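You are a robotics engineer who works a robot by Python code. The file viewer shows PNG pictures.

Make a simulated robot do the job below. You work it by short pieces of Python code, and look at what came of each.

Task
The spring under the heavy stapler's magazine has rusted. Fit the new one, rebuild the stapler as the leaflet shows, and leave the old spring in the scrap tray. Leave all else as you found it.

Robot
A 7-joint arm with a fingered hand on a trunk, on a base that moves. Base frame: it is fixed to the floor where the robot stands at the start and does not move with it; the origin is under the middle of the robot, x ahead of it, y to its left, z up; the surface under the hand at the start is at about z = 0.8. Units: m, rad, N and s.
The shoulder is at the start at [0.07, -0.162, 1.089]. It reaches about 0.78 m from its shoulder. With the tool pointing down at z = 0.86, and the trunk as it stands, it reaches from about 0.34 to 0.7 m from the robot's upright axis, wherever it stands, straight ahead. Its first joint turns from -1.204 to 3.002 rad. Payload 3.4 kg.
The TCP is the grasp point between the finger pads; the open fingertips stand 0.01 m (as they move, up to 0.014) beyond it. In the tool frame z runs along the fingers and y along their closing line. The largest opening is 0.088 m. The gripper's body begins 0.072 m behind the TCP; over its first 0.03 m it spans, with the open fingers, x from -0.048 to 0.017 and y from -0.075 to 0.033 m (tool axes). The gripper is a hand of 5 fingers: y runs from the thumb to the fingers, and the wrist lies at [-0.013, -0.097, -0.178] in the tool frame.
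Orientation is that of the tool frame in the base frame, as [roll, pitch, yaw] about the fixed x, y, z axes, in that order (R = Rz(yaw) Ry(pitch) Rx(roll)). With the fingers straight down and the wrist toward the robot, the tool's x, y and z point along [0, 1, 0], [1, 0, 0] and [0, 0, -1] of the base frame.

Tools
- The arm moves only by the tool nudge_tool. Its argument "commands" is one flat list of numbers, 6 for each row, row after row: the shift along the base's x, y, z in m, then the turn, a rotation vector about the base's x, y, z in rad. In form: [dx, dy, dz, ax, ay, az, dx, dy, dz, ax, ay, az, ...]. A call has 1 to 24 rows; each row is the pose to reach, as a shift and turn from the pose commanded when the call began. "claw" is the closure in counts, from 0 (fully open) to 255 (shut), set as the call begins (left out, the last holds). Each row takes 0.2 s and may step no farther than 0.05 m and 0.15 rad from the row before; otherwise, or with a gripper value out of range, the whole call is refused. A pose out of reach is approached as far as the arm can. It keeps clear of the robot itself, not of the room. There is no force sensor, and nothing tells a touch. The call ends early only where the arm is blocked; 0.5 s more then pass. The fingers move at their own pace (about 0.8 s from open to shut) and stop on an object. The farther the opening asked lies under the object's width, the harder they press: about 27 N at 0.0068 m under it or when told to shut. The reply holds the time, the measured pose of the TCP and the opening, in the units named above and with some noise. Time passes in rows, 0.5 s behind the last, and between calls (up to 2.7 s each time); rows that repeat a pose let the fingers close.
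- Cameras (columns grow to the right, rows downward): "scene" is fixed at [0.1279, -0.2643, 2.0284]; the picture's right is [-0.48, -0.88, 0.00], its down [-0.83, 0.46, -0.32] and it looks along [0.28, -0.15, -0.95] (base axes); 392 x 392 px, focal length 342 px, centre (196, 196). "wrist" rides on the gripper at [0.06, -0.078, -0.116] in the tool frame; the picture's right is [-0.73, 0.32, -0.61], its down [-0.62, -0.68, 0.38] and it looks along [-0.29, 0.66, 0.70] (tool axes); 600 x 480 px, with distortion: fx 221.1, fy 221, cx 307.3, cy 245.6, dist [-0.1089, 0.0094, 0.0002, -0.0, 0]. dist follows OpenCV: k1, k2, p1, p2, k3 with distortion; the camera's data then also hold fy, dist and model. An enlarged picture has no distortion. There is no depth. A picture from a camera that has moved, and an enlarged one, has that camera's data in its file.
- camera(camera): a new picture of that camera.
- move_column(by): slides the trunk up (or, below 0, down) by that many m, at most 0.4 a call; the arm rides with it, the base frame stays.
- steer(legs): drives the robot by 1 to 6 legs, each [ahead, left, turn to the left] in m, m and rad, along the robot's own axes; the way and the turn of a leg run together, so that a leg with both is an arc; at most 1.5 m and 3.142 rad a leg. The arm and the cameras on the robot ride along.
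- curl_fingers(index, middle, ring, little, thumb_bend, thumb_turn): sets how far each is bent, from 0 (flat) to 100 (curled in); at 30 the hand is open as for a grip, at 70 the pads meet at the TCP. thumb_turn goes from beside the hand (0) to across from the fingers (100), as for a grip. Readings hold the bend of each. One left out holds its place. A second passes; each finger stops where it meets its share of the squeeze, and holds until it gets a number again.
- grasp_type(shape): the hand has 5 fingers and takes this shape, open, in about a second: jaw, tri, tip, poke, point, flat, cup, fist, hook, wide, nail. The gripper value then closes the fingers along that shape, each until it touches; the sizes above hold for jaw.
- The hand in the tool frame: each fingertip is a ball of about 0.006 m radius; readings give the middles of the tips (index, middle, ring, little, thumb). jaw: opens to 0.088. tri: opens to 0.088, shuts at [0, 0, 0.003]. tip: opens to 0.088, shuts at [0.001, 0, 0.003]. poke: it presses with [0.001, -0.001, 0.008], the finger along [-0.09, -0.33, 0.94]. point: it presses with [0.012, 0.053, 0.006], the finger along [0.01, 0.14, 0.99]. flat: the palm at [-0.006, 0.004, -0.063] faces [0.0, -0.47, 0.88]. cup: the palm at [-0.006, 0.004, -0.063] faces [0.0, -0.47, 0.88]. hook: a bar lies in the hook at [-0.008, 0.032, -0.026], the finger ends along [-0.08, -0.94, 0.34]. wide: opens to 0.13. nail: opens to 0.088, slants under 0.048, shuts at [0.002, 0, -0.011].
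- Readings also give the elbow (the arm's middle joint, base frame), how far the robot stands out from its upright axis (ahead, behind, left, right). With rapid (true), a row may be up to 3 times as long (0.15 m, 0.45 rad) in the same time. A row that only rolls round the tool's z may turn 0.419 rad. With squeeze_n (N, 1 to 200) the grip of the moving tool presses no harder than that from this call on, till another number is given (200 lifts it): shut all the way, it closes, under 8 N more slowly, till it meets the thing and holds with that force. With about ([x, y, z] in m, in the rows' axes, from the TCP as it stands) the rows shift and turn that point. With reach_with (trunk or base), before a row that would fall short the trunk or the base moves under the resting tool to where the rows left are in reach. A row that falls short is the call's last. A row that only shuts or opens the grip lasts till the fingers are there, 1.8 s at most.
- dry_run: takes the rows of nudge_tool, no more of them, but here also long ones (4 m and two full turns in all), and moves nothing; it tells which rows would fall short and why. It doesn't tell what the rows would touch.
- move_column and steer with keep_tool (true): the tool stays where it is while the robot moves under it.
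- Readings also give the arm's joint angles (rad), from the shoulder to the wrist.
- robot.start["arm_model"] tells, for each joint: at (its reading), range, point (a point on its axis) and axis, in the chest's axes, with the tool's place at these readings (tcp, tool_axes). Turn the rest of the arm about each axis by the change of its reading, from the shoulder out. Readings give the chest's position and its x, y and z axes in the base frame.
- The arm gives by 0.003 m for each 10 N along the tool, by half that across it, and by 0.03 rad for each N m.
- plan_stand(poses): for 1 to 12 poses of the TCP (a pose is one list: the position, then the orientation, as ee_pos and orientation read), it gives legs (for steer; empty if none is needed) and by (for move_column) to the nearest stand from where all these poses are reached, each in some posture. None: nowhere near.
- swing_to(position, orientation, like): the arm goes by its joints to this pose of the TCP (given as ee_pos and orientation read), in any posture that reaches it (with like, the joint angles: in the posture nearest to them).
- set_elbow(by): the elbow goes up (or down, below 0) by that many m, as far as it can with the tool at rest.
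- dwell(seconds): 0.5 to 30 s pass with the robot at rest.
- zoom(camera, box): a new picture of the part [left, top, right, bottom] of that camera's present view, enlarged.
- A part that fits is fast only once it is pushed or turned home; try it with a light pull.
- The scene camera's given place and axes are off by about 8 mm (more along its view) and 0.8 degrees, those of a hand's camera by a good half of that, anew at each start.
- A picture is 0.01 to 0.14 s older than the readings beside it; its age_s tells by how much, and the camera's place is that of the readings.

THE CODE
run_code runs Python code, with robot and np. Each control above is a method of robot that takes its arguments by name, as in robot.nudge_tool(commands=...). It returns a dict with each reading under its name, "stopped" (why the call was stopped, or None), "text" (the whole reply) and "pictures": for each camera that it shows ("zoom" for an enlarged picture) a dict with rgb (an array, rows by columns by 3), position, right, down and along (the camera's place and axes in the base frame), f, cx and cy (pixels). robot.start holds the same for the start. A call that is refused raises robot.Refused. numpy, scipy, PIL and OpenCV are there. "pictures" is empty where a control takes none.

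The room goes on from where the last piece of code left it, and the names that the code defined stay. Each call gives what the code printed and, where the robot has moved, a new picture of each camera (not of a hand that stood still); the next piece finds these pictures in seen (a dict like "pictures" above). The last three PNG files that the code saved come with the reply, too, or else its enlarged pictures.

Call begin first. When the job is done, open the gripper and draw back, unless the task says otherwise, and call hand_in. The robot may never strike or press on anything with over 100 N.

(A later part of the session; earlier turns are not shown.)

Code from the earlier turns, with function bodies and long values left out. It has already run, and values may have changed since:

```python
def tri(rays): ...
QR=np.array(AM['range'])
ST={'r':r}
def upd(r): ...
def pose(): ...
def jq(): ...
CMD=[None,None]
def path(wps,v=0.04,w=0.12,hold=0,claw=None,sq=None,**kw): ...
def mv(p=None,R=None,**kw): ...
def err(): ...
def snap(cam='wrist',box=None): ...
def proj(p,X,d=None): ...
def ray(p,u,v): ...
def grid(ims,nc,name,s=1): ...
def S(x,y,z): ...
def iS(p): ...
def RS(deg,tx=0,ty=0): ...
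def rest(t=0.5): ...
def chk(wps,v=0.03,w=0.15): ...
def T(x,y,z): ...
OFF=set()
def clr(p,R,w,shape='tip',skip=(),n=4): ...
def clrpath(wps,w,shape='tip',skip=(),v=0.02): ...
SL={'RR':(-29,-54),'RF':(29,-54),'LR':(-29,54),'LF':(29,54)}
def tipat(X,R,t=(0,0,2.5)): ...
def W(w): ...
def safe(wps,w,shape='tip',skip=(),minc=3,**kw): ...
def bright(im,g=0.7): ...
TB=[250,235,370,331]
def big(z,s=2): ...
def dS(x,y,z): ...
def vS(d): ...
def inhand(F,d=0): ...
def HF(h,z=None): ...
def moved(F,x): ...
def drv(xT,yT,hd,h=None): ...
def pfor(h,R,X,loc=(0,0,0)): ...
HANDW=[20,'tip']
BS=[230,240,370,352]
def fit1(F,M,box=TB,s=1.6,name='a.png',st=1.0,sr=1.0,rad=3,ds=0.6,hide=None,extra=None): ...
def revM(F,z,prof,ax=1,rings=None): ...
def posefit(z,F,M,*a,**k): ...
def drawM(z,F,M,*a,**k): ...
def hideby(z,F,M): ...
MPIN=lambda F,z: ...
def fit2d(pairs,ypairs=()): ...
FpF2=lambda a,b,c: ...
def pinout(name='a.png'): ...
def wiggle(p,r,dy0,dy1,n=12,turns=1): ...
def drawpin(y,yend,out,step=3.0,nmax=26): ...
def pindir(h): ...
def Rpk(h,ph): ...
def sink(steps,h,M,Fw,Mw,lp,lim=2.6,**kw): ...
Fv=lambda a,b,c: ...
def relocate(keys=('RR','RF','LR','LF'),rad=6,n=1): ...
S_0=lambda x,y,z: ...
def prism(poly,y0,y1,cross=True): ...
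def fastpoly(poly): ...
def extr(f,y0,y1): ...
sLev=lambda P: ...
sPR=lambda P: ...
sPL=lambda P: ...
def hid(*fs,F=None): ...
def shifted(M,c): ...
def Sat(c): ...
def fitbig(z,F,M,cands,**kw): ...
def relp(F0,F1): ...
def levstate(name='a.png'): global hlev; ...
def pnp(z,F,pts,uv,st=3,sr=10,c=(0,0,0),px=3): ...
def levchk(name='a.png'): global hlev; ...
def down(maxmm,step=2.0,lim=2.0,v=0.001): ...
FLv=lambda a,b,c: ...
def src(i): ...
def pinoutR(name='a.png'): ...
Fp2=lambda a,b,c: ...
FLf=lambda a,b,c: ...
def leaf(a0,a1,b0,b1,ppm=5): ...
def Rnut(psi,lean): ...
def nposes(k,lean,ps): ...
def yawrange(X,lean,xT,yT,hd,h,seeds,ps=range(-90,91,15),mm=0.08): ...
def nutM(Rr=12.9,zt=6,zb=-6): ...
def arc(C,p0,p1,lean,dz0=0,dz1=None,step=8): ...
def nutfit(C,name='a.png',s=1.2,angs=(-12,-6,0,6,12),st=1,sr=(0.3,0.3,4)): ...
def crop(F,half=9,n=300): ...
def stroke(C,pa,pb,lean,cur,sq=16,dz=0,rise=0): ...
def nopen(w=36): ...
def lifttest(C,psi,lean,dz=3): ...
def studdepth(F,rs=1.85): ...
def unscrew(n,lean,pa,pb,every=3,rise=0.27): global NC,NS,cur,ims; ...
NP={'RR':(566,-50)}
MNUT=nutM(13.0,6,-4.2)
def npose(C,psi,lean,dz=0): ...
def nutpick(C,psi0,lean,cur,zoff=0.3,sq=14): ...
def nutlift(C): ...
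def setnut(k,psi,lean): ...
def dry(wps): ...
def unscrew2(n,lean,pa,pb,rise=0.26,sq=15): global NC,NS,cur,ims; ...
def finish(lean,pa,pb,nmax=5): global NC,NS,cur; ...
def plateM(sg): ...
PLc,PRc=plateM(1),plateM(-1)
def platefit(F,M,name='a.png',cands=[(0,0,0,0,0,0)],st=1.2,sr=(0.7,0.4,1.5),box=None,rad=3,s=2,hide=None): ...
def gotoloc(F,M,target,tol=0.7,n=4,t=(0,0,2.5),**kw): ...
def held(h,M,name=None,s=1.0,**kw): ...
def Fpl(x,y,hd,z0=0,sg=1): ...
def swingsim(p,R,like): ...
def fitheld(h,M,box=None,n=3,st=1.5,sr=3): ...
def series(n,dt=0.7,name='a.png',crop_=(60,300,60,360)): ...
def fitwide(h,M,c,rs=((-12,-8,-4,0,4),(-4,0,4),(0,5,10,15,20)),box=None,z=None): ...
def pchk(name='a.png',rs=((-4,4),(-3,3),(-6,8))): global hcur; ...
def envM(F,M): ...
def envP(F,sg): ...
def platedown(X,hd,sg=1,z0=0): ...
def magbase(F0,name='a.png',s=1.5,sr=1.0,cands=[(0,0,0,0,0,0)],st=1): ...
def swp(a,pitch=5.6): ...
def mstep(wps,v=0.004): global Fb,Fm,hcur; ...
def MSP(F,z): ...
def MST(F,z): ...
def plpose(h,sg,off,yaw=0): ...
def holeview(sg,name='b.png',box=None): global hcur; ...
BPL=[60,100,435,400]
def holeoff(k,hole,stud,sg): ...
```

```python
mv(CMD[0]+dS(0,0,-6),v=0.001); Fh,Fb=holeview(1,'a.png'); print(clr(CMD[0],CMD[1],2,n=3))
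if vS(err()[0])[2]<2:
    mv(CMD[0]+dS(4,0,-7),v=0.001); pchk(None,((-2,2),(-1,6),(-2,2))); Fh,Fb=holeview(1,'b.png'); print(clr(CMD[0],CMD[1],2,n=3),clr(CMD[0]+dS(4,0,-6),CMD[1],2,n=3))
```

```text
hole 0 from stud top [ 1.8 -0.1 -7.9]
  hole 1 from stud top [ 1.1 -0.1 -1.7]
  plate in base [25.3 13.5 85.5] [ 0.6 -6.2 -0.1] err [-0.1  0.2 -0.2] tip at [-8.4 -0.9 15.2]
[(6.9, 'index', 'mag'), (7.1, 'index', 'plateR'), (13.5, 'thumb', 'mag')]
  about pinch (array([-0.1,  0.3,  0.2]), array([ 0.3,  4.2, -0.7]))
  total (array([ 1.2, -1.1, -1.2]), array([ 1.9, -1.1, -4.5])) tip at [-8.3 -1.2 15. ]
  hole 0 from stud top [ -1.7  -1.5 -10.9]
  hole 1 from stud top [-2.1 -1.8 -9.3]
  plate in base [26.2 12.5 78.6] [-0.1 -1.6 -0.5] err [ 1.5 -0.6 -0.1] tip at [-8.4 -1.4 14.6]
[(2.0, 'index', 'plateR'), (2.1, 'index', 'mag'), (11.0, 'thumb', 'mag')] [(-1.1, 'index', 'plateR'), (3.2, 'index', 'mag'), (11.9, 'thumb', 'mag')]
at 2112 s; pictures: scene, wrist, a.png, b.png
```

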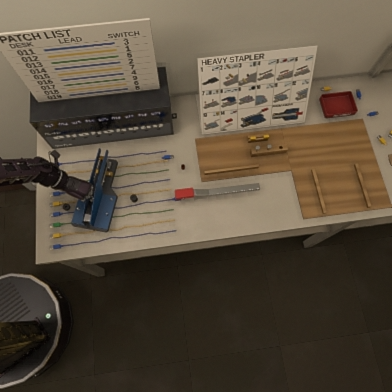

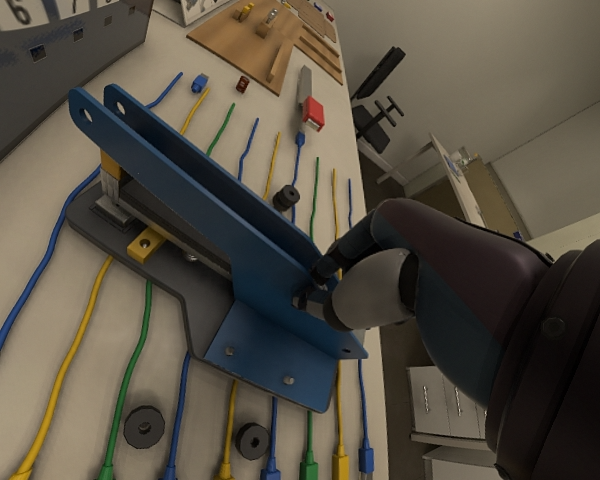

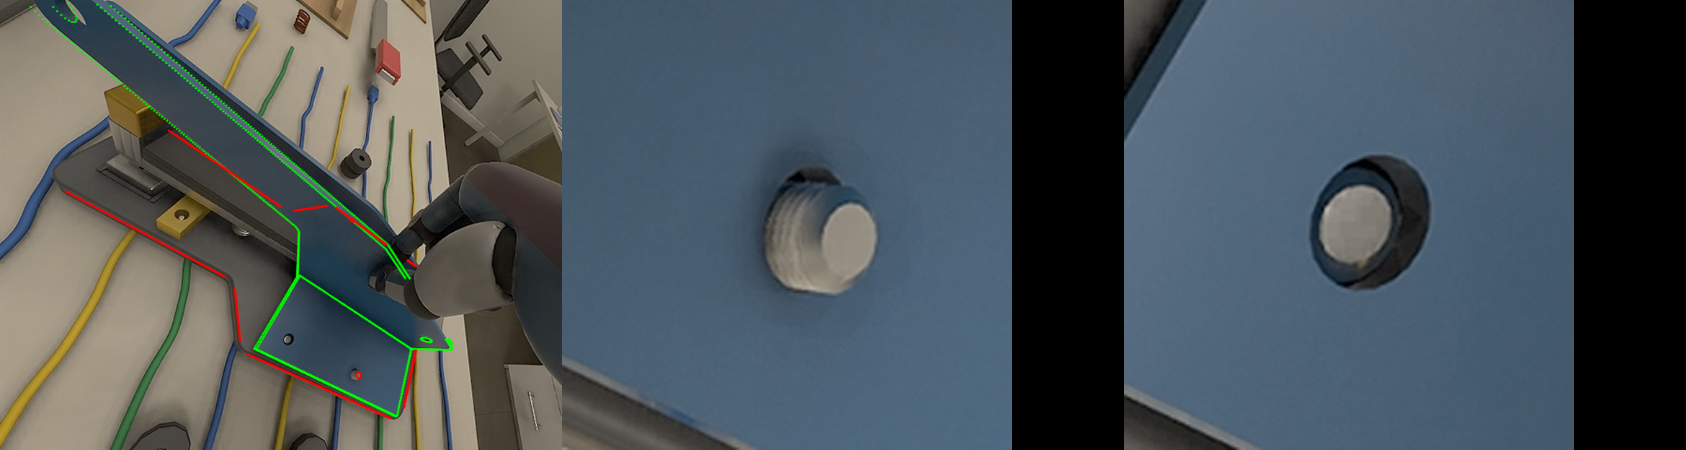

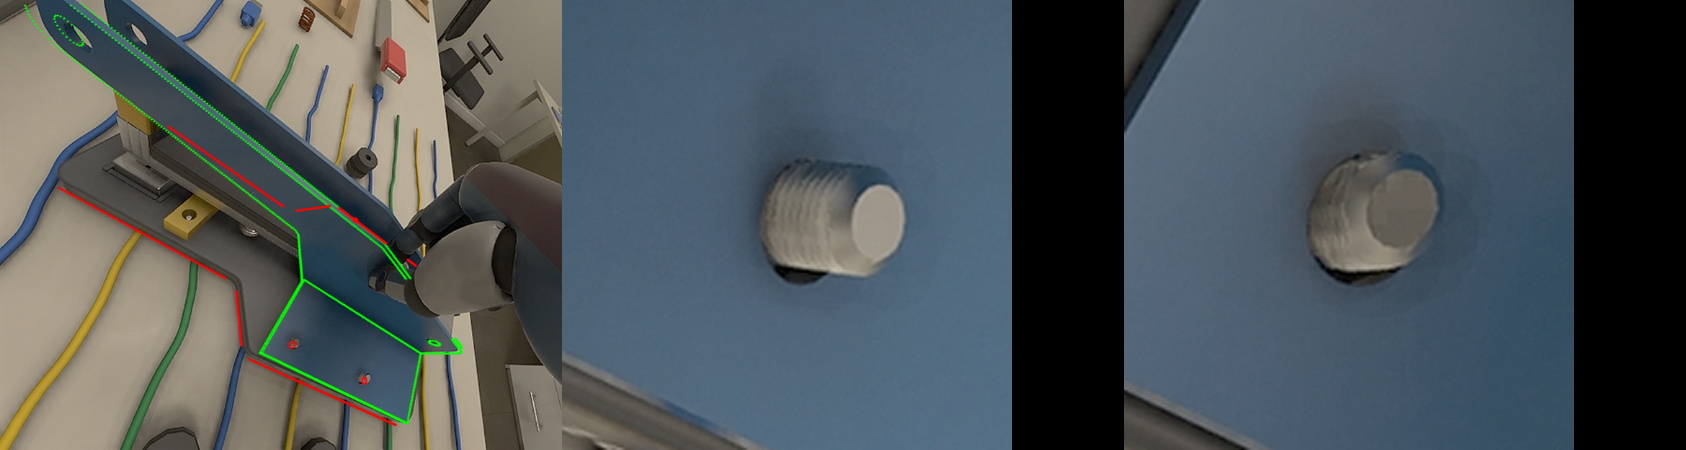

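```python
mv(CMD[0]+dS(2.0,0,-3),v=0.001); down(4.5,step=1.5,lim=1.2); pchk(None,((-2,2),(-1,3),(-2,2))); Fh,Fb=holeview(1,'b.png')
mv(CMD[0]+dS(0,0,0.8),v=0.001); upd(robot.curl_fingers(thumb_bend=62)); print(ST['r']['bend'],ST['r']['fingertips'][0],ST['r']['fingertips'][4],ST['r']['grip_width'])
z=snap('wrist',BPL); grid([bright(z['rgb'])],1,'a.png',1.5)
```

```text
down 1.5 lag 2.2 (start 2.4 ) z 92.5
   down 3.0 lag 2.3 (start 2.4 ) z 91.1
   down 4.5 lag 3.5 (start 2.4 ) z 90.8
  about pinch (array([-0. ,  0. ,  1.3]), array([0.4, 1.9, 0.5]))
  total (array([ 0.8, -0.7,  0.2]), array([ 2.2,  0.8, -3.9])) tip at [-8.3 -1.4 13.3]
  hole 0 from stud top [ -2.3  -1.3 -13.9]
  hole 1 from stud top [ -2.6  -1.4 -13.8]
  plate in base [27.1 12.1 73.5] [ 0.8 -0.2 -0.3] err [ 0.1 -0.7  4.5] tip at [-8.3 -1.4 13.2]
[69.0, 100.0, 100.0, 100.0, 62.0, 100.0] [0.0011, 0.005, 0.0036] [0.0013, -0.0154, 0.0037] 0.0054
at 2117 s; pictures: scene, wrist, b.png, a.png
```

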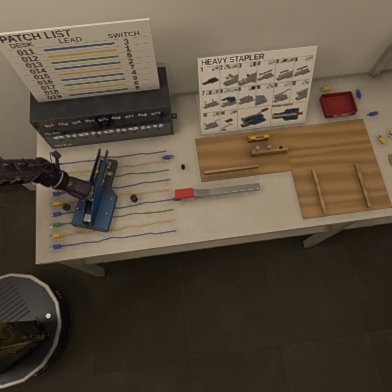

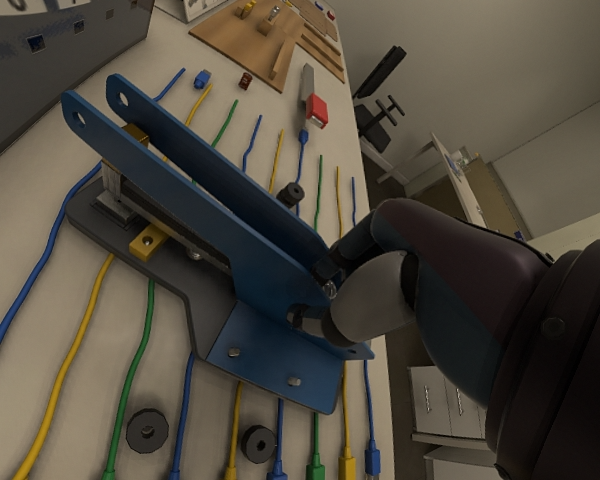

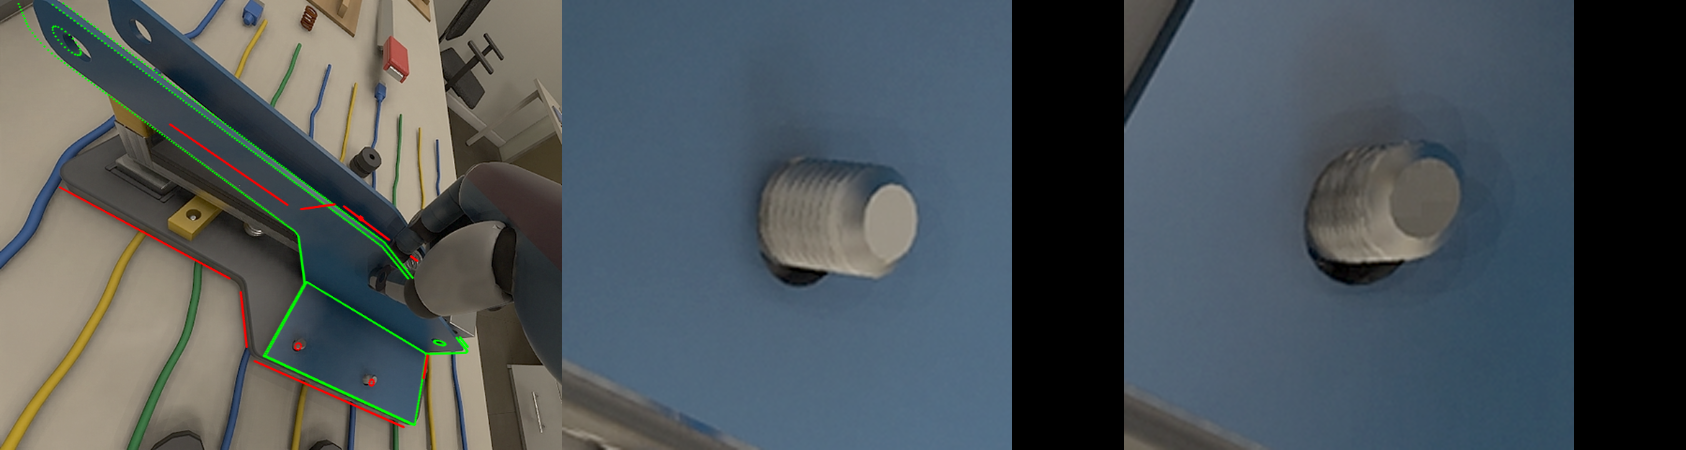

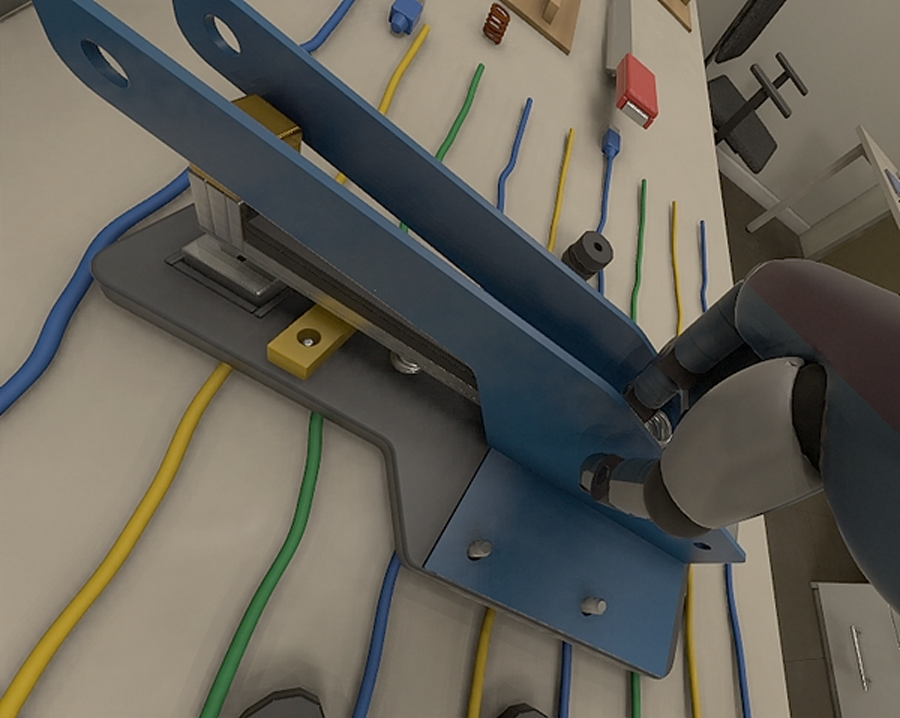

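```python
mv(CMD[0]+dS(0,-1,6),v=0.002); mv(CMD[0]+dS(0,0,45),v=0.005); rest(); OFF.discard('plateL')
upd(robot.grasp_type(shape='tip')); mv(claw=W(37),hold=1); HANDW[0]=37
Fh=platefit(Sat((30,13.5,70)),PLc,'a.png',box=BPL,st=1.5,cands=[(0,0,0,0,0,a) for a in (-1,0,1)],s=1.5); print(relp(S,Fh))
print(NP)
```

```text
(array([28. , 15.4, 70.4]), array([ 0.5,  0.9, -0.6]))
{'RR': (np.float64(567.8646479983533), np.float64(-50.30739147416203)), 'RF': (np.float64(645.2), np.float64(-45.1)), 'LR': (np.float64(728.6), np.float64(193.4)), 'LF': (np.float64(646.1), np.float64(203.1))}
at 2123 s; pictures: scene, wrist, a.png
```

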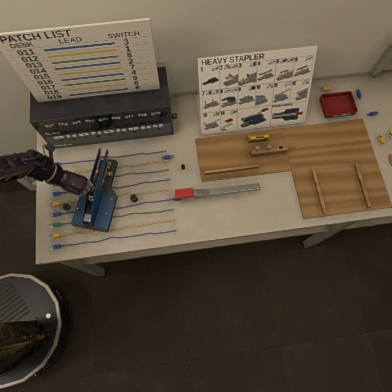

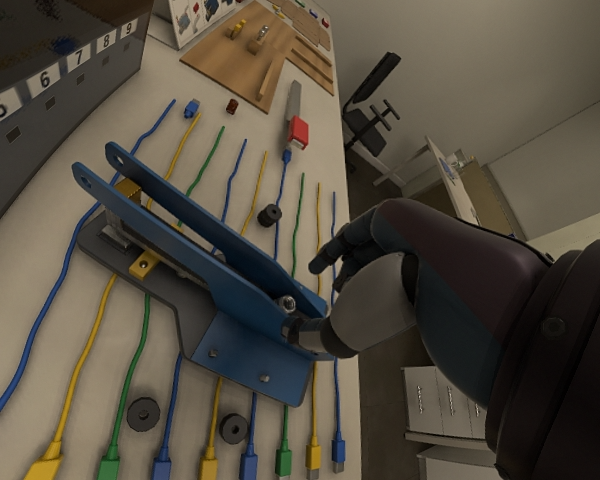

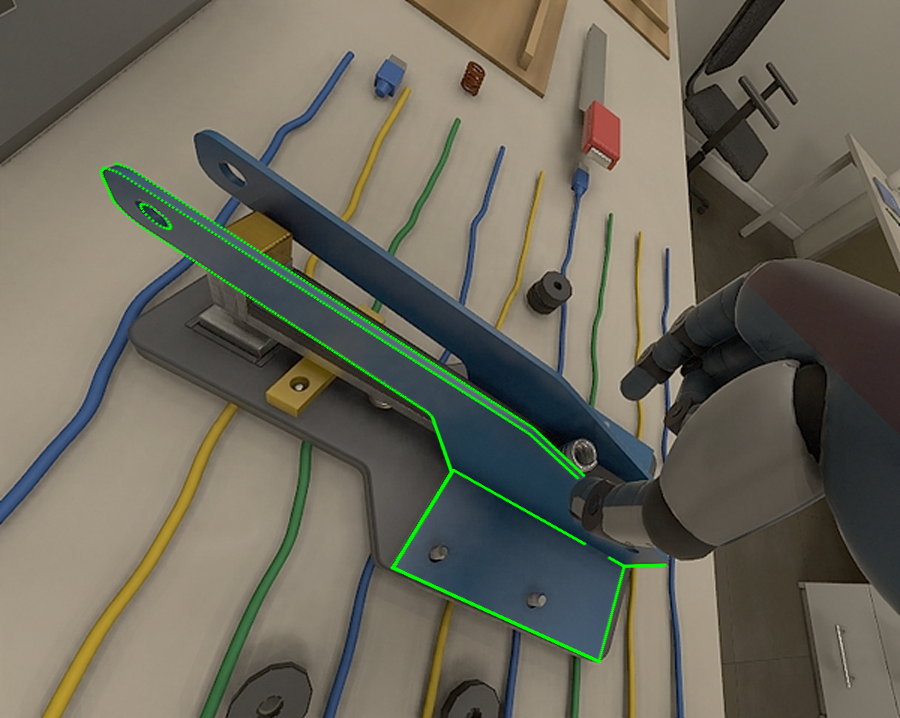

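```python
safe([(tipat(S(0,110,220),RS(-70)),RS(-70))],37,v=0.025)
drv(0.23,0.61,27,1.3); print(jq(),iS(pose()[0]))
p,R=npose(S(-10,110,190),0,-30); w=[(p,R)]; print(chk(w),dry(w)[:100],clrpath(w,37))
```

```text
base [0.44   0.4799 0.093 ] T [0.2318 0.6084]
[ 0.724  2.096 -1.644  1.854  1.016 -0.965  2.269] [-33.6832 -14.5269 222.7   ]
(0.353, 1.115, array([ 0.32,  1.9 , -1.33,  2.12,  0.34, -1.06,  1.73])) every row is in reach
fingertips at the last pose, as now bent (base frame): [[0.708, -0.072, 0.989] (49.0, 'palm', 'plateL')
at 2127 s; pictures: scene, wrist
```

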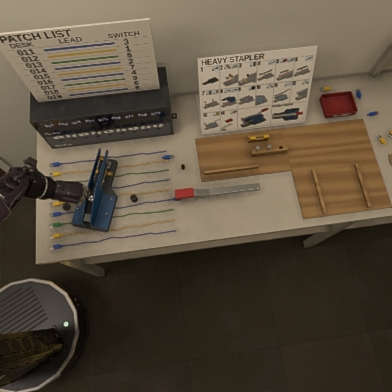

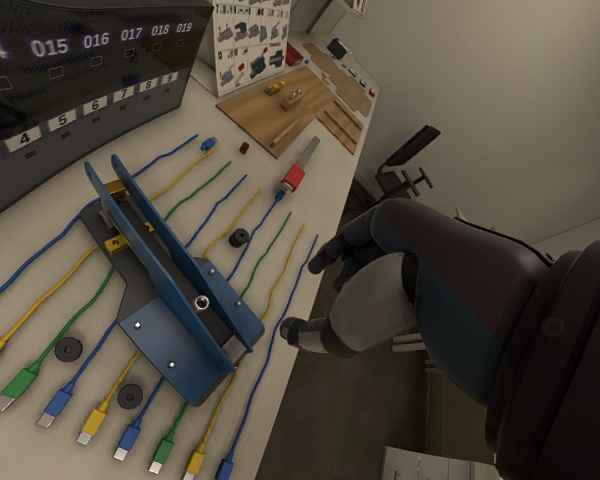

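```python
safe(w,37,v=0.03); C=T(*NP['LR'],9.3); w=[npose(C,18,-30,80),npose(C,18,-30,16)]; print(chk(w+[npose(C,18,-30)]),clrpath(w,37),dry(w+[npose(C,18,-30)])[:50]); safe(w,37,v=0.025); rest(); print(jq())
psi=nutpick(C,18,-30,18,zoff=1.2,sq=12); print(psi); mv(CMD[0]+[0,0,0.03],v=0.005); OFF.add('pLR')
Fh=nutfit(CMD[0]+CMD[1]@[0,0,0.0035],'b.png',sr=(3,3,4)); hn=inhand(Fh)
```

```text
(0.393, 0.934, array([ 0.17,  1.35, -1.29,  1.37, -0.1 , -0.7 ,  1.74])) (8.8, 'index', 'pLR') every row is in reach
fingertips at the last pose,
[ 0.377  1.412 -1.543  1.456 -0.082 -0.73   1.796]
   nut [ 54.2 119.5   7.9] [0.4 0.1 7.4] tip-nut [ 0.4 -1.3 16.5] err [-0.9 -1.8  0.7] [ 0.   0.1 -0.2] w 0.0357
   nut [ 54.8 119.6   9.1] [0.3 0.2 6.3] tip-nut [ 0.1 -2.  -0.4] err [ 1.1 -0.9 -0.6] [ 0.1  0.1 -0.4] w 0.0357
   nut [ 54.  120.1   9.5] [0.3 0.2 6.6] tip-nut [ 0.2 -0.9  0.9] err [ 0.1 -0.9 -0.3] [ 0.1  0.1 -0.4] w 0.0357
   nut [ 53.9 119.2   9.3] [-0.1  0.1 10.7] tip-nut [0.3 0.  1. ] err [ 0.1 -0.9 -0.4] [ 0.1  0.1 -0.4] w 0.017
22.4
   nut [ 54.3 119.4  39. ] [-0.9 -0.2  8.3] tip-nut [ 0.5 -0.2  1.1] err [ 1.   0.4 -0.5] [ 0.1  0.1 -0.4] w 0.0175
at 2138 s; pictures: scene, wrist, a.png, b.png
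```

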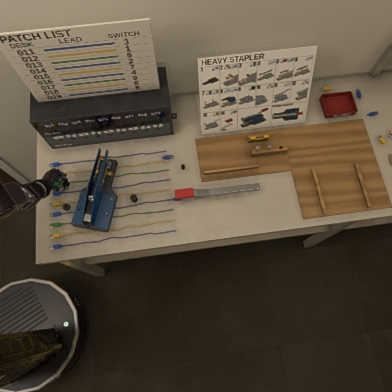

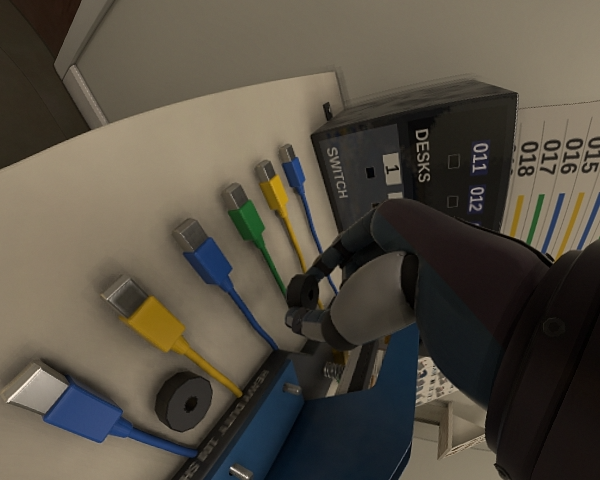

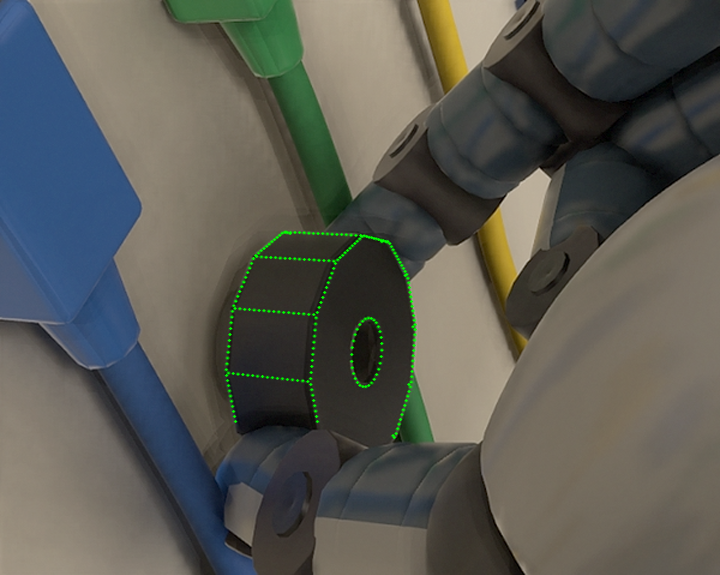

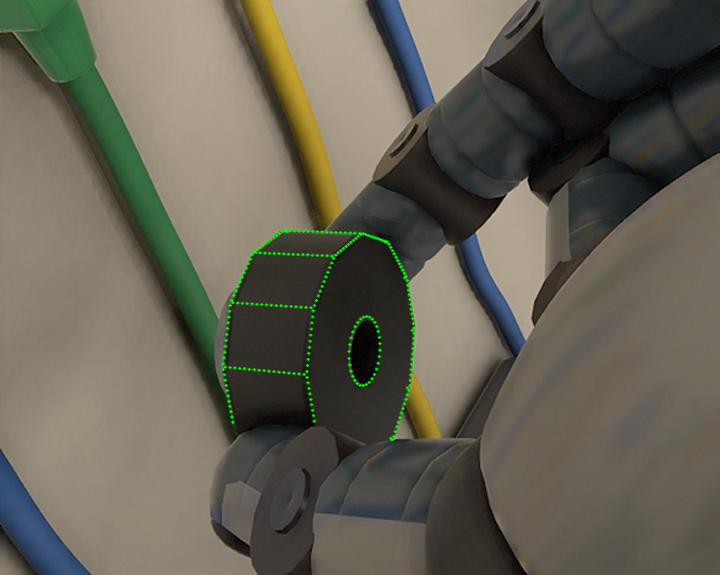

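```python
def MSD(F,z): return revM(F,z,[(-13,3),(-1.3,3),(0,1.9)],ax=2,rings=[1,2])
def nutstud(k,Fs0=None,st=(1.5,1.5,0.5),rad=3):
    global hn
    z=snap('wrist',BS); ST['z']=z; Fh,x=posefit(z,HF(hn,z),MNUT,0.5,1.5,rad=1); hn=inhand(Fh); hd=hideby(z,Fh,MNUT)
    Fs,xs=posefit(z,Fs0 or Sat((*SL[k],33.8)),MSD,st,0.1,rad=rad,hide=hd); zb=big(z,1.3); drawM(zb,Fh,MNUT); drawM(zb,Fs,MSD,(255,0,0),hd); ST['zb']=zb
    d=vS(Fs(0,0,0)-Fh(0,0,-10)); print('  stud',relp(S,Fs)[0],'nut',*relp(S,Fh),'stud-nut',d); return Fh,Fs,d
print(BS)
def overstud(k,psi,lean,h,off=(0,0)): R=Rnut(psi,lean); return (pfor(hn,R,S(SL[k][0]+off[0],SL[k][1]+off[1],h)),R)
w=[(CMD[0]+[0,0,0.035],None),overstud('LR',0,-30,75,(0,15)),overstud('LR',-20,-30,55)]; print(chk(w),clrpath(w,22)); safe(w,22,v=0.015); rest()
Fh,Fs,d=nutstud('LR'); ims=[ST['zb']['rgb']]; V1=(ST['z'],Fs)
safe([overstud('LR',a,-30,55) for a in (0,20,35,50)],22); rest(); Fh,Fs,d=nutstud('LR'); ims.append(ST['zb']['rgb']); grid(ims,2,'a.png')
x,e=tri([ray(z_,*proj(z_,F_(0,0,0))) for z_,F_ in (V1,(ST['z'],Fs))]); print(iS(x),e)
```

```text
[230, 240, 370, 352]
(0.364, 0.981, array([ 0.11,  1.53, -1.31,  1.67,  0.41, -1.05,  1.98])) (19.6, 'ring', 'plateL')
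  stud [-29.1  53.4  33.8] nut [-28.   54.9  55.2] [  0.5  -1.2 -33.7] stud-nut [ -1.3  -1.5 -11.4]
  stud [-28.1  53.3  34.1] nut [-29.3  52.3  55.8] [-1.6  1.5 37.3] stud-nut [  1.4   1.3 -11.8]
[-29.0057  53.493   34.2896] [0.0004, 0.0004]
at 2145 s; pictures: scene, wrist, a.png
```

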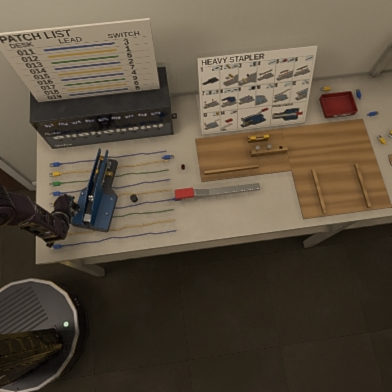

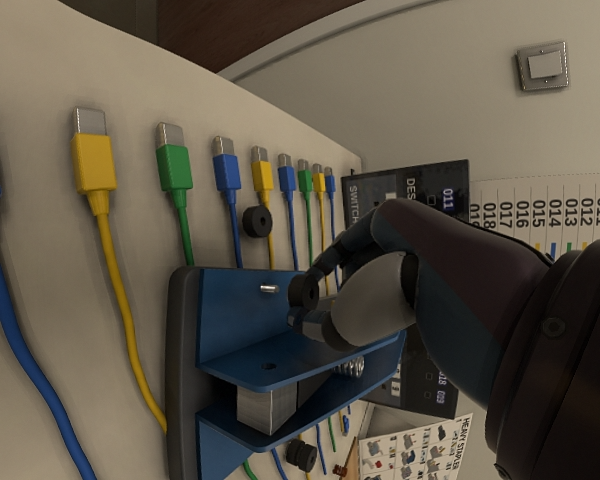

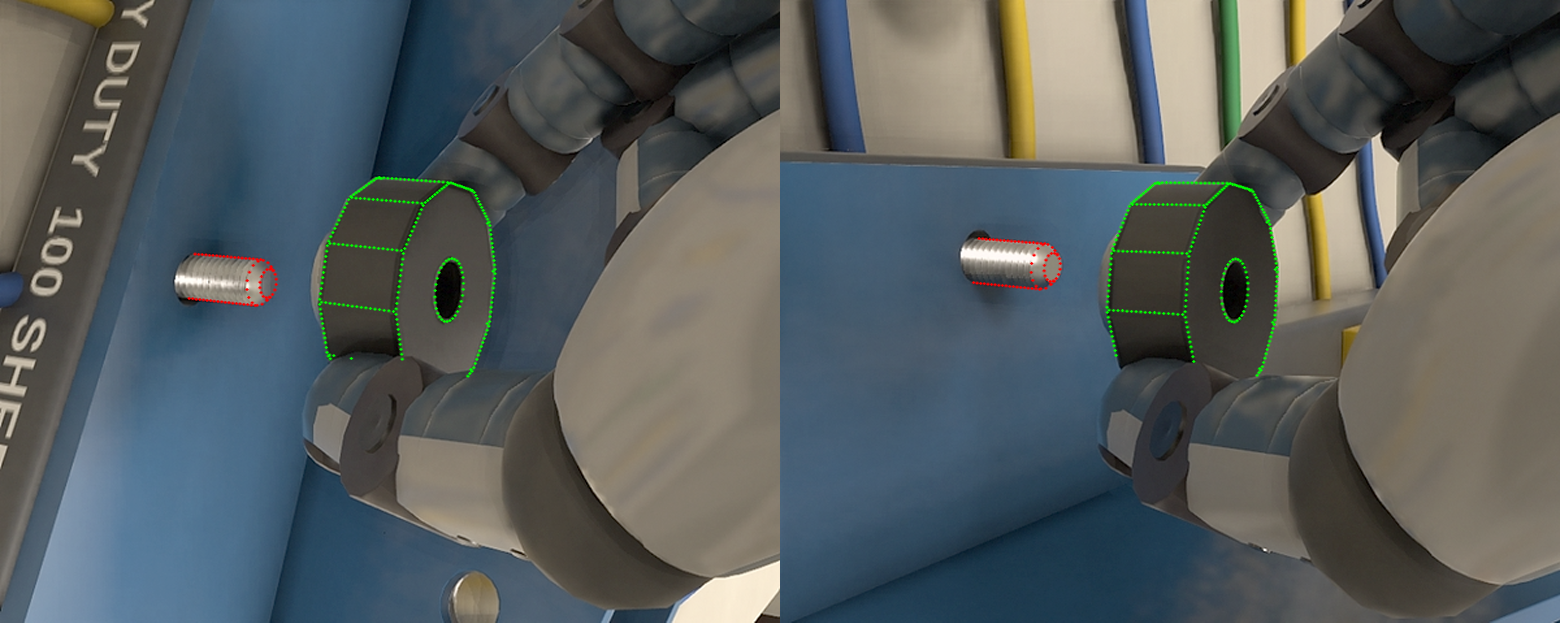

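```python
def nuton(k,d,Fs,name='a.png'):
    ims=[]; mv(CMD[0]+dS(d[0]*0.8,d[1]*0.8,d[2]+4),v=0.002); rest()
    for i in range(3):
        Fh,Fs2,d=nutstud(k,Fs,(0.8,0.8,0.2),1.5)
        if np.hypot(*d[:2])<0.7 or i==2: break
        mv(CMD[0]+dS(d[0]*0.6,d[1]*0.6,0),v=0.001); rest()
    ims.append(ST['zb']['rgb']); mv(CMD[0]+dS(0,0,d[2]+1),v=0.002); g=down(12,step=2,lim=1.6)
    Fh=fit1(HF(hn,snap()),MNUT,box=BS,s=1.3,name=None,st=0.7,sr=2,rad=1.5); print(relp(S,Fh),ST['fit']); ims.append(ST['zb']['rgb']); grid(ims,2,name); return Fh
Fh=nuton('LR',d,Fs)
```

```text
stud [-28.4  54.7  34. ] nut [-27.1  54.4  47.2] [-1.2  1.2 35.7] stud-nut [-1.2  0.5 -3.2]
  stud [-28.2  54.4  34. ] nut [-27.7  54.8  46.6] [-1.4  1.3 35.4] stud-nut [-0.3 -0.1 -2.6]
   down 2 lag -1.2 (start -0.2 ) z 46.0
   down 4 lag 0.1 (start -0.2 ) z 45.3
   down 6 lag -0.7 (start -0.2 ) z 42.5
   down 8 lag -0.0 (start -0.2 ) z 41.2
   down 10 lag 0.5 (start -0.2 ) z 39.7
   down 12 lag 0.7 (start -0.2 ) z 37.9
(array([-27.5,  55.8,  35.4]), array([-0.5,  0.9, 37.4])) [ 0.1 -0.2  0.6  0.7 -0.6  2.1]
at 2152 s; pictures: scene, wrist, a.png
```

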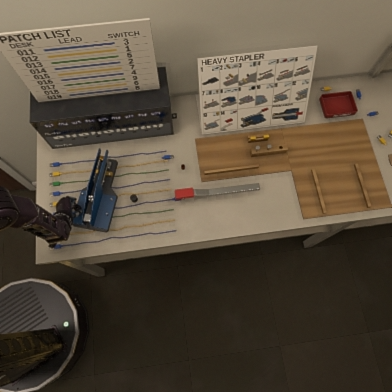

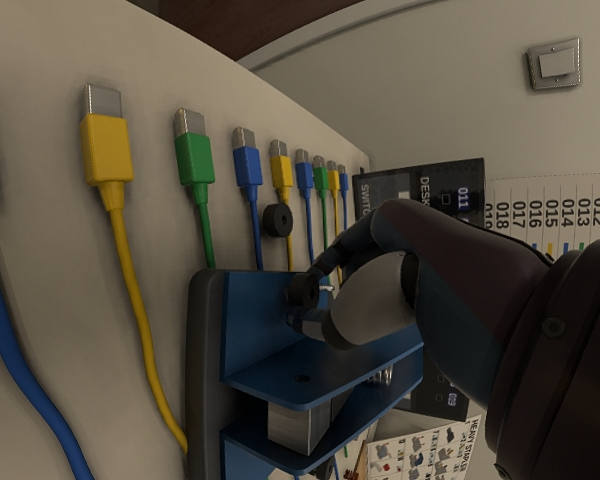

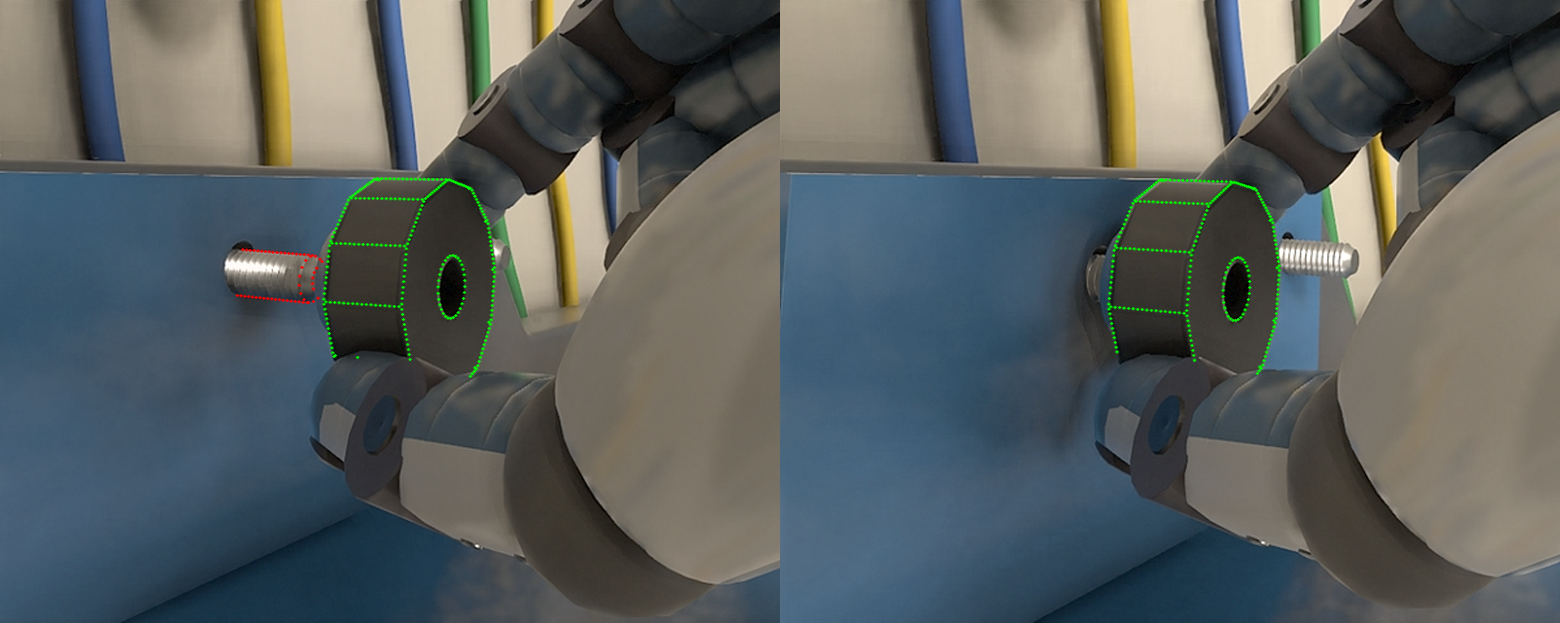

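```python
print(iS(CMD[0]+CMD[1]@[0.0009,0,0.0025]))
NC=S(-28.8,54.3,34.8); lean=-30
mv(npose(NC,50,lean)[0],v=0.001); path(arc(NC,50,-48,lean,0,-0.3),w=0.12); cur=-48; NC=NC-[0,0,0.0003]; NS=1
Fh=nutfit(NC,None); ims=[crop(Fh,22,300)]; nopen(37); Fh=nutfit(NC,None); ims.append(crop(Fh,22,300))
def screwin(n,lean,pa,pb,sq=15,drop=0.26):
    global NC,NS,cur,ims
    for i in range(n):
        stroke(NC,pa,pb,lean,cur,sq=sq,rise=-drop); cur=pb; NC=NC-[0,0,drop/1000]; NS+=1; e=vS(err()[0]); ey=np.degrees(err()[1])[2]; wd=ST['r']['grip_width']
        nopen(37); print(NS,e,round(ey,1),wd,end=' '); Fh=nutfit(NC-[0,0,0.0003],None); ims.append(crop(Fh,22,300))
        if np.min(np.r_[jq()-QR[:,0],QR[:,1]-jq()])<0.05: print('joint end'); break
screwin(1,lean,53,-48); stroke(NC,53,-48,lean,cur,sq=13,rise=-0.26); NS+=1; NC=NC-[0,0,0.00026]
Fh,e=lifttest(NC,-48,lean,4); print('lag',e); ims.append(crop(Fh,22,300)); mv(npose(NC,-48,lean,0)[0],v=0.003); nopen(37); grid(ims,4,'a.png')
```

```text
[-28.4636  55.2482  34.5739]
   nut [-27.9  54.6  35.1] [ 0.3 -0.1  4.6] tip-nut [-0.6 -0.   0. ] err [-1.  -0.9  0.5] [ 0.2 -0.   0.2] w 0.0172
   nut [-30.6  54.   35.1] [ 0.4 -0.1  5.6] tip-nut [-0.1 -0.4 -1. ] err [ 1.3 -0.7 -0.4] [ 0.2 -0.1  0. ] w 0.0389
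2 [-1.7 -1.8 -0.5] -0.3 0.0169    nut [-30.5  54.3  35.5] [ 0.4 -0.  -1.2] tip-nut [ 0.1 -0.6 -1.3] err [-0.1 -0.3  0. ] [-0.1 -0.2 -0.1] w 0.0374
   nut [-29.2  53.8  34.2] [ 0.4 -0.2 -1.6] tip-nut [-0.8 -1.4  1. ] err [ 0.1 -1.  -2.7] [ 0.  -0.3 -0.1] w 0.0157
lag -2.85
at 2179 s; pictures: scene, wrist, a.png
```

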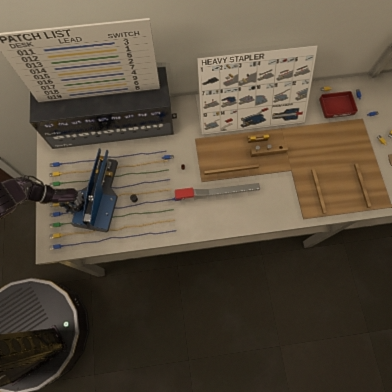

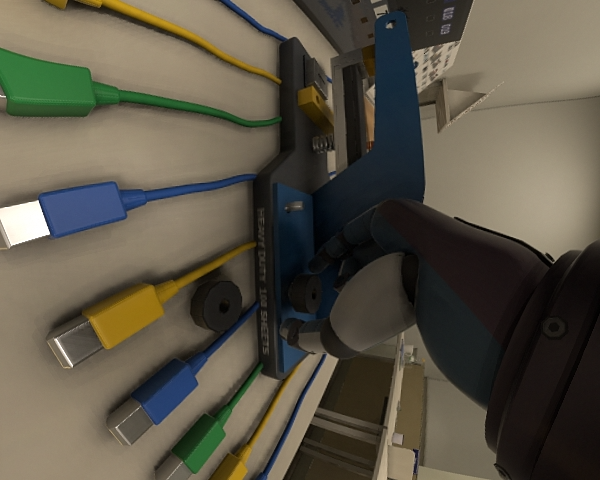

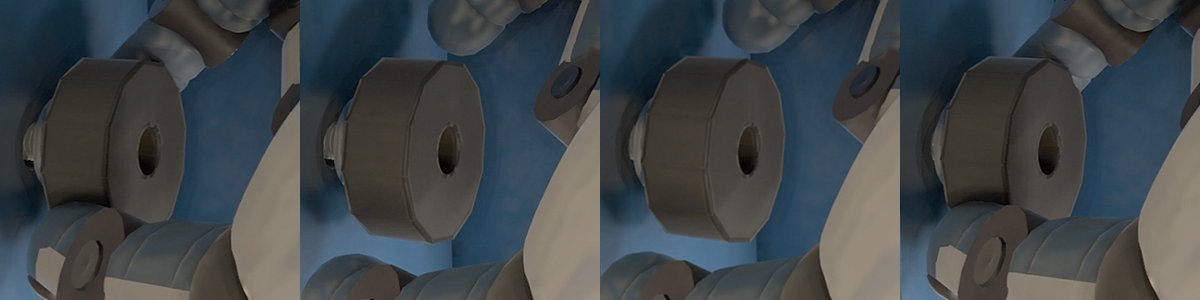

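```python
ims=[]; NC=NC+dS(-0.2,0,0.4); screwin(11,lean,53,-48); grid(ims,6,'a.png')
```

```text
4 [-2.2 -2.1  1.1] -0.2 0.0198    nut [-29.9  54.2  33.7] [ 0.4  0.  -5.3] tip-nut [-0.7 -0.1 -0.4] err [0.5 0.9 0.2] [ 0.3 -0.  -0. ] w 0.036
5 [-2.3 -2.6 -0.4] 0.3 0.0169    nut [-29.9  54.5  34.3] [ 0.4  0.  10.8] tip-nut [-0.6 -0.2 -0.4] err [ 0.1  0.5 -0.1] [0.1 0.1 0.1] w 0.0387
6 [-2.6 -1.8  0.8] -0.2 0.0206    nut [-30.7  53.6  33.2] [ 0.5 -0.1 -6.8] tip-nut [-0.6  0.   0. ] err [-0.7 -0.7 -0.8] [ 0.1 -0.1 -0.1] w 0.0378
7 [-2.8 -1.  -0.6] -0.3 0.0188    nut [-29.5  54.4  34.1] [ 0.4  0.  12.1] tip-nut [-0.3 -0.8 -0.8] err [-0.  -1.5 -1.3] [ 0.3 -0.1 -0.3] w 0.037
8 [-0.1 -1.6  0.8] -0.3 0.0179    nut [-30.2  55.6  34. ] [ 0.4 -0.  11.5] tip-nut [-0.5 -0.7 -0.3] err [ 0.3 -1.4  0.9] [-0.1  0.  -0.2] w 0.036
9 [-1.6 -2.6 -0.9] 0.3 0.0183    nut [-29.2  55.1  33.5] [ 0.4 -0.  11.6] tip-nut [-0.4 -0.9 -0.3] err [ 0.5 -0.9  1.1] [-0.1 -0.1 -0.2] w 0.0373
10 [-3.5 -2.5  0.4] -0.1 0.017    nut [-30.3  54.9  33.7] [ 0.4 -0.1 -4.6] tip-nut [-0.8 -0.   0.1] err [0.3 0.5 0.5] [ 0.1  0.1 -0.2] w 0.0354
11 [-1.4 -2.5  1.3] 0.1 0.0206    nut [-30.3  55.3  31.7] [ 0.5 -0.  11.3] tip-nut [ 0.  -0.7 -1.2] err [-0.5  0.5 -1.6] [-0.  -0.3  0.1] w 0.0412
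12 [-1.5 -0.5  0.1] -0.2 0.0198    nut [-30.3  56.7  32.9] [ 0.3 -0.2  5.6] tip-nut [-0.3 -0.3  0.1] err [-0.7 -0.4 -0.8] [ 0.1  0.3 -0.1] w 0.0369
13 [-1.6 -0.7 -1.6] -0.1 0.0166    nut [-30.1  55.6  32.6] [ 0.4 -0.  -4.8] tip-nut [-0.8 -1.4 -0.9] err [-1.  -0.8 -0.5] [-0.   0.2  0.1] w 0.0365
14 [-0.7 -0.5 -2.1] -0.3 0.0173    nut [-29.9  55.   33. ] [ 0.2 -0.1 -4.8] tip-nut [-0.4 -0.5 -1.3] err [-0.5  0.  -2.3] [-0.1  0.  -0.1] w 0.0374
at 2279 s; pictures: scene, wrist, a.png
```

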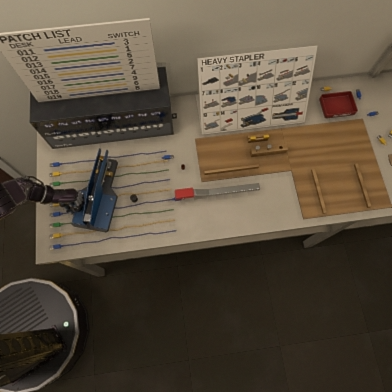

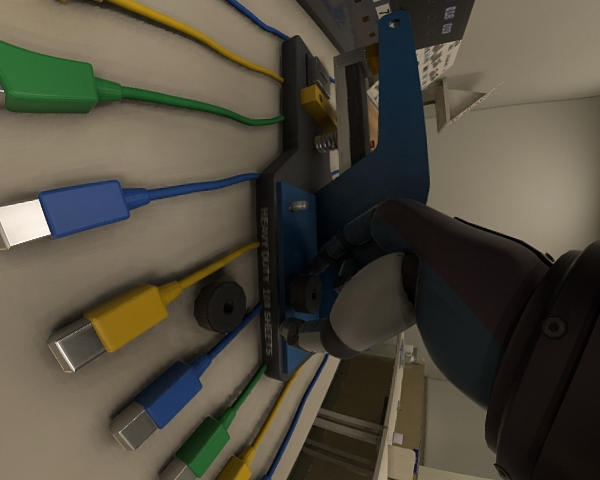

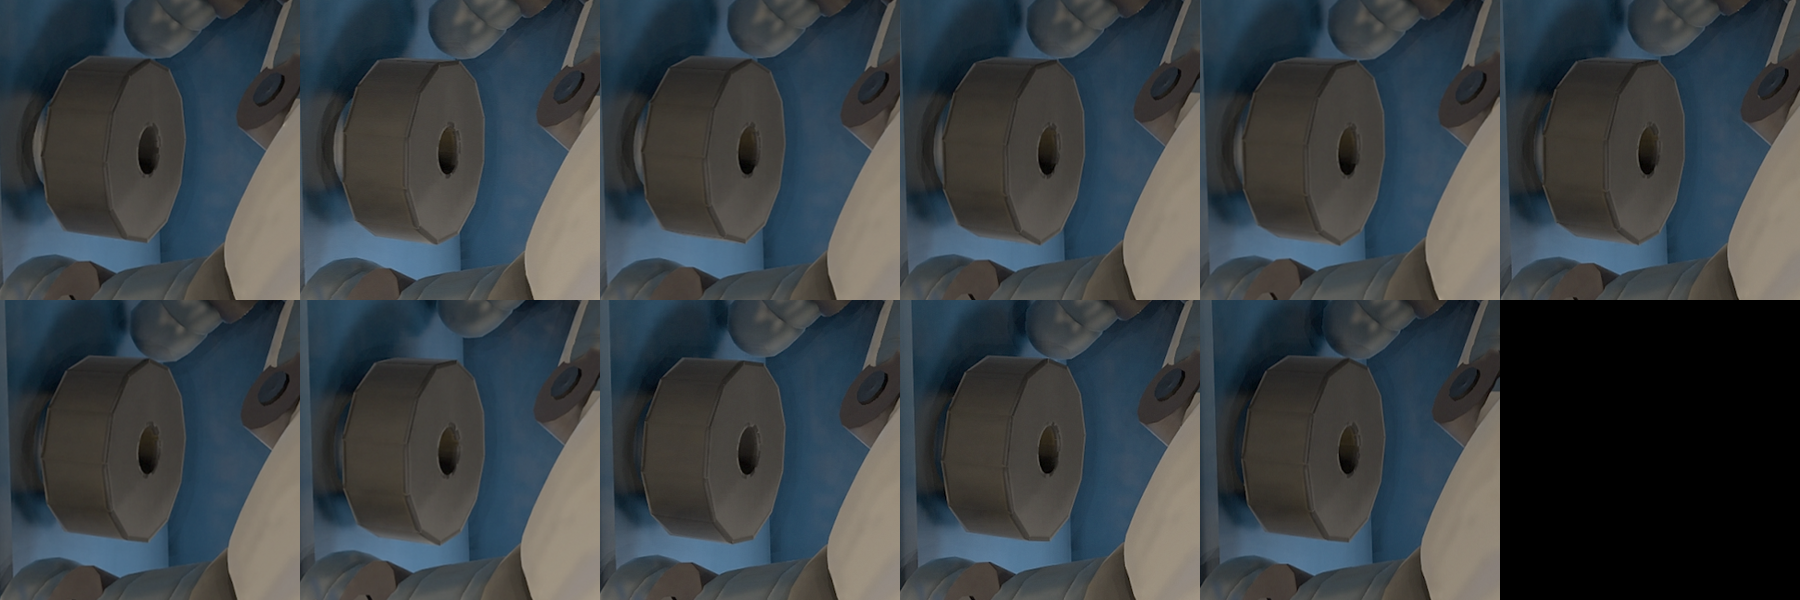

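```python
def nutyaw(C,guess,angs=(0,4,8,12)):
    z=snap('wrist',TB); ST['z']=z; F0=moved(Sat(iS(C)),(0,0,0,0,0,guess)); Fh=fitbig(z,F0,MNUT,[(0,0,0,0,0,a) for a in angs],st=1,sr=(0.3,0.3,3),rad=2); return guess+relp(F0,Fh)[1][2],Fh
def tight(lean,pa,pb,sq=15,step=10,lagmax=22):
    "one stroke in steps; stops when the nut lags by lagmax"
    global NC,NS,cur,ims
    if abs(cur-pa)>0.5: path(arc(NC,cur,pa,lean),w=0.15)
    cur=pa; mv(claw=255,sq=sq); HANDW[0]=22; y0,Fh=nutyaw(NC,0,(-12,-6,0,6,12)); y=y0; out=[]; stop=False
    while cur>pb+0.5:
        s=min(step,cur-pb); path(arc(NC,cur,cur-s,lean),w=0.1); cur-=s; y,Fh=nutyaw(NC,y-s,(-2,2,6,10)); out.append(round(y-y0))
        if (pa-cur)-(y0-y)>lagmax: stop=True; break
    print('stroke',NS+1,'hand',cur-pa,'nut',out,'yaw mod 30',round((y+15)%30-15,1),'z',relp(S,Fh)[0],np.degrees(err()[1]).round(1),ST['r']['grip_width']); ims.append(crop(Fh,22,300))
    nopen(37); NS+=1; NC=NC-[0,0,0.00026*(y0-y)/95]; return stop
ims=[]
for i in range(4):
    if tight(lean,53,-48): break
Fh=nutfit(NC,None); ims.append(crop(Fh,22,300)); grid(ims,5,'a.png')
```

```text
stroke 15 hand -101 nut [-1, -7, -18, -30, -42, -51, -59, -71, -78, -91, -92] yaw mod 30 -14.8 z [-28.6  54.   31.3] [0.2 0.1 0.1] 0.0188
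stroke 16 hand -60 nut [1, -4, -14, -22, -28, -37] yaw mod 30 -11.6 z [-29.2  54.9  32. ] [ 0.1 -0.1 -0. ] 0.0177
   nut [-29.4  55.3  30.8] [  0.3   0.3 -12. ] tip-nut [ 0.2 -0.9 -0.6] err [-1.   0.6  0.8] [ 0.  -0.1 -0.3] w 0.0364
at 2304 s; pictures: scene, wrist, a.png
```

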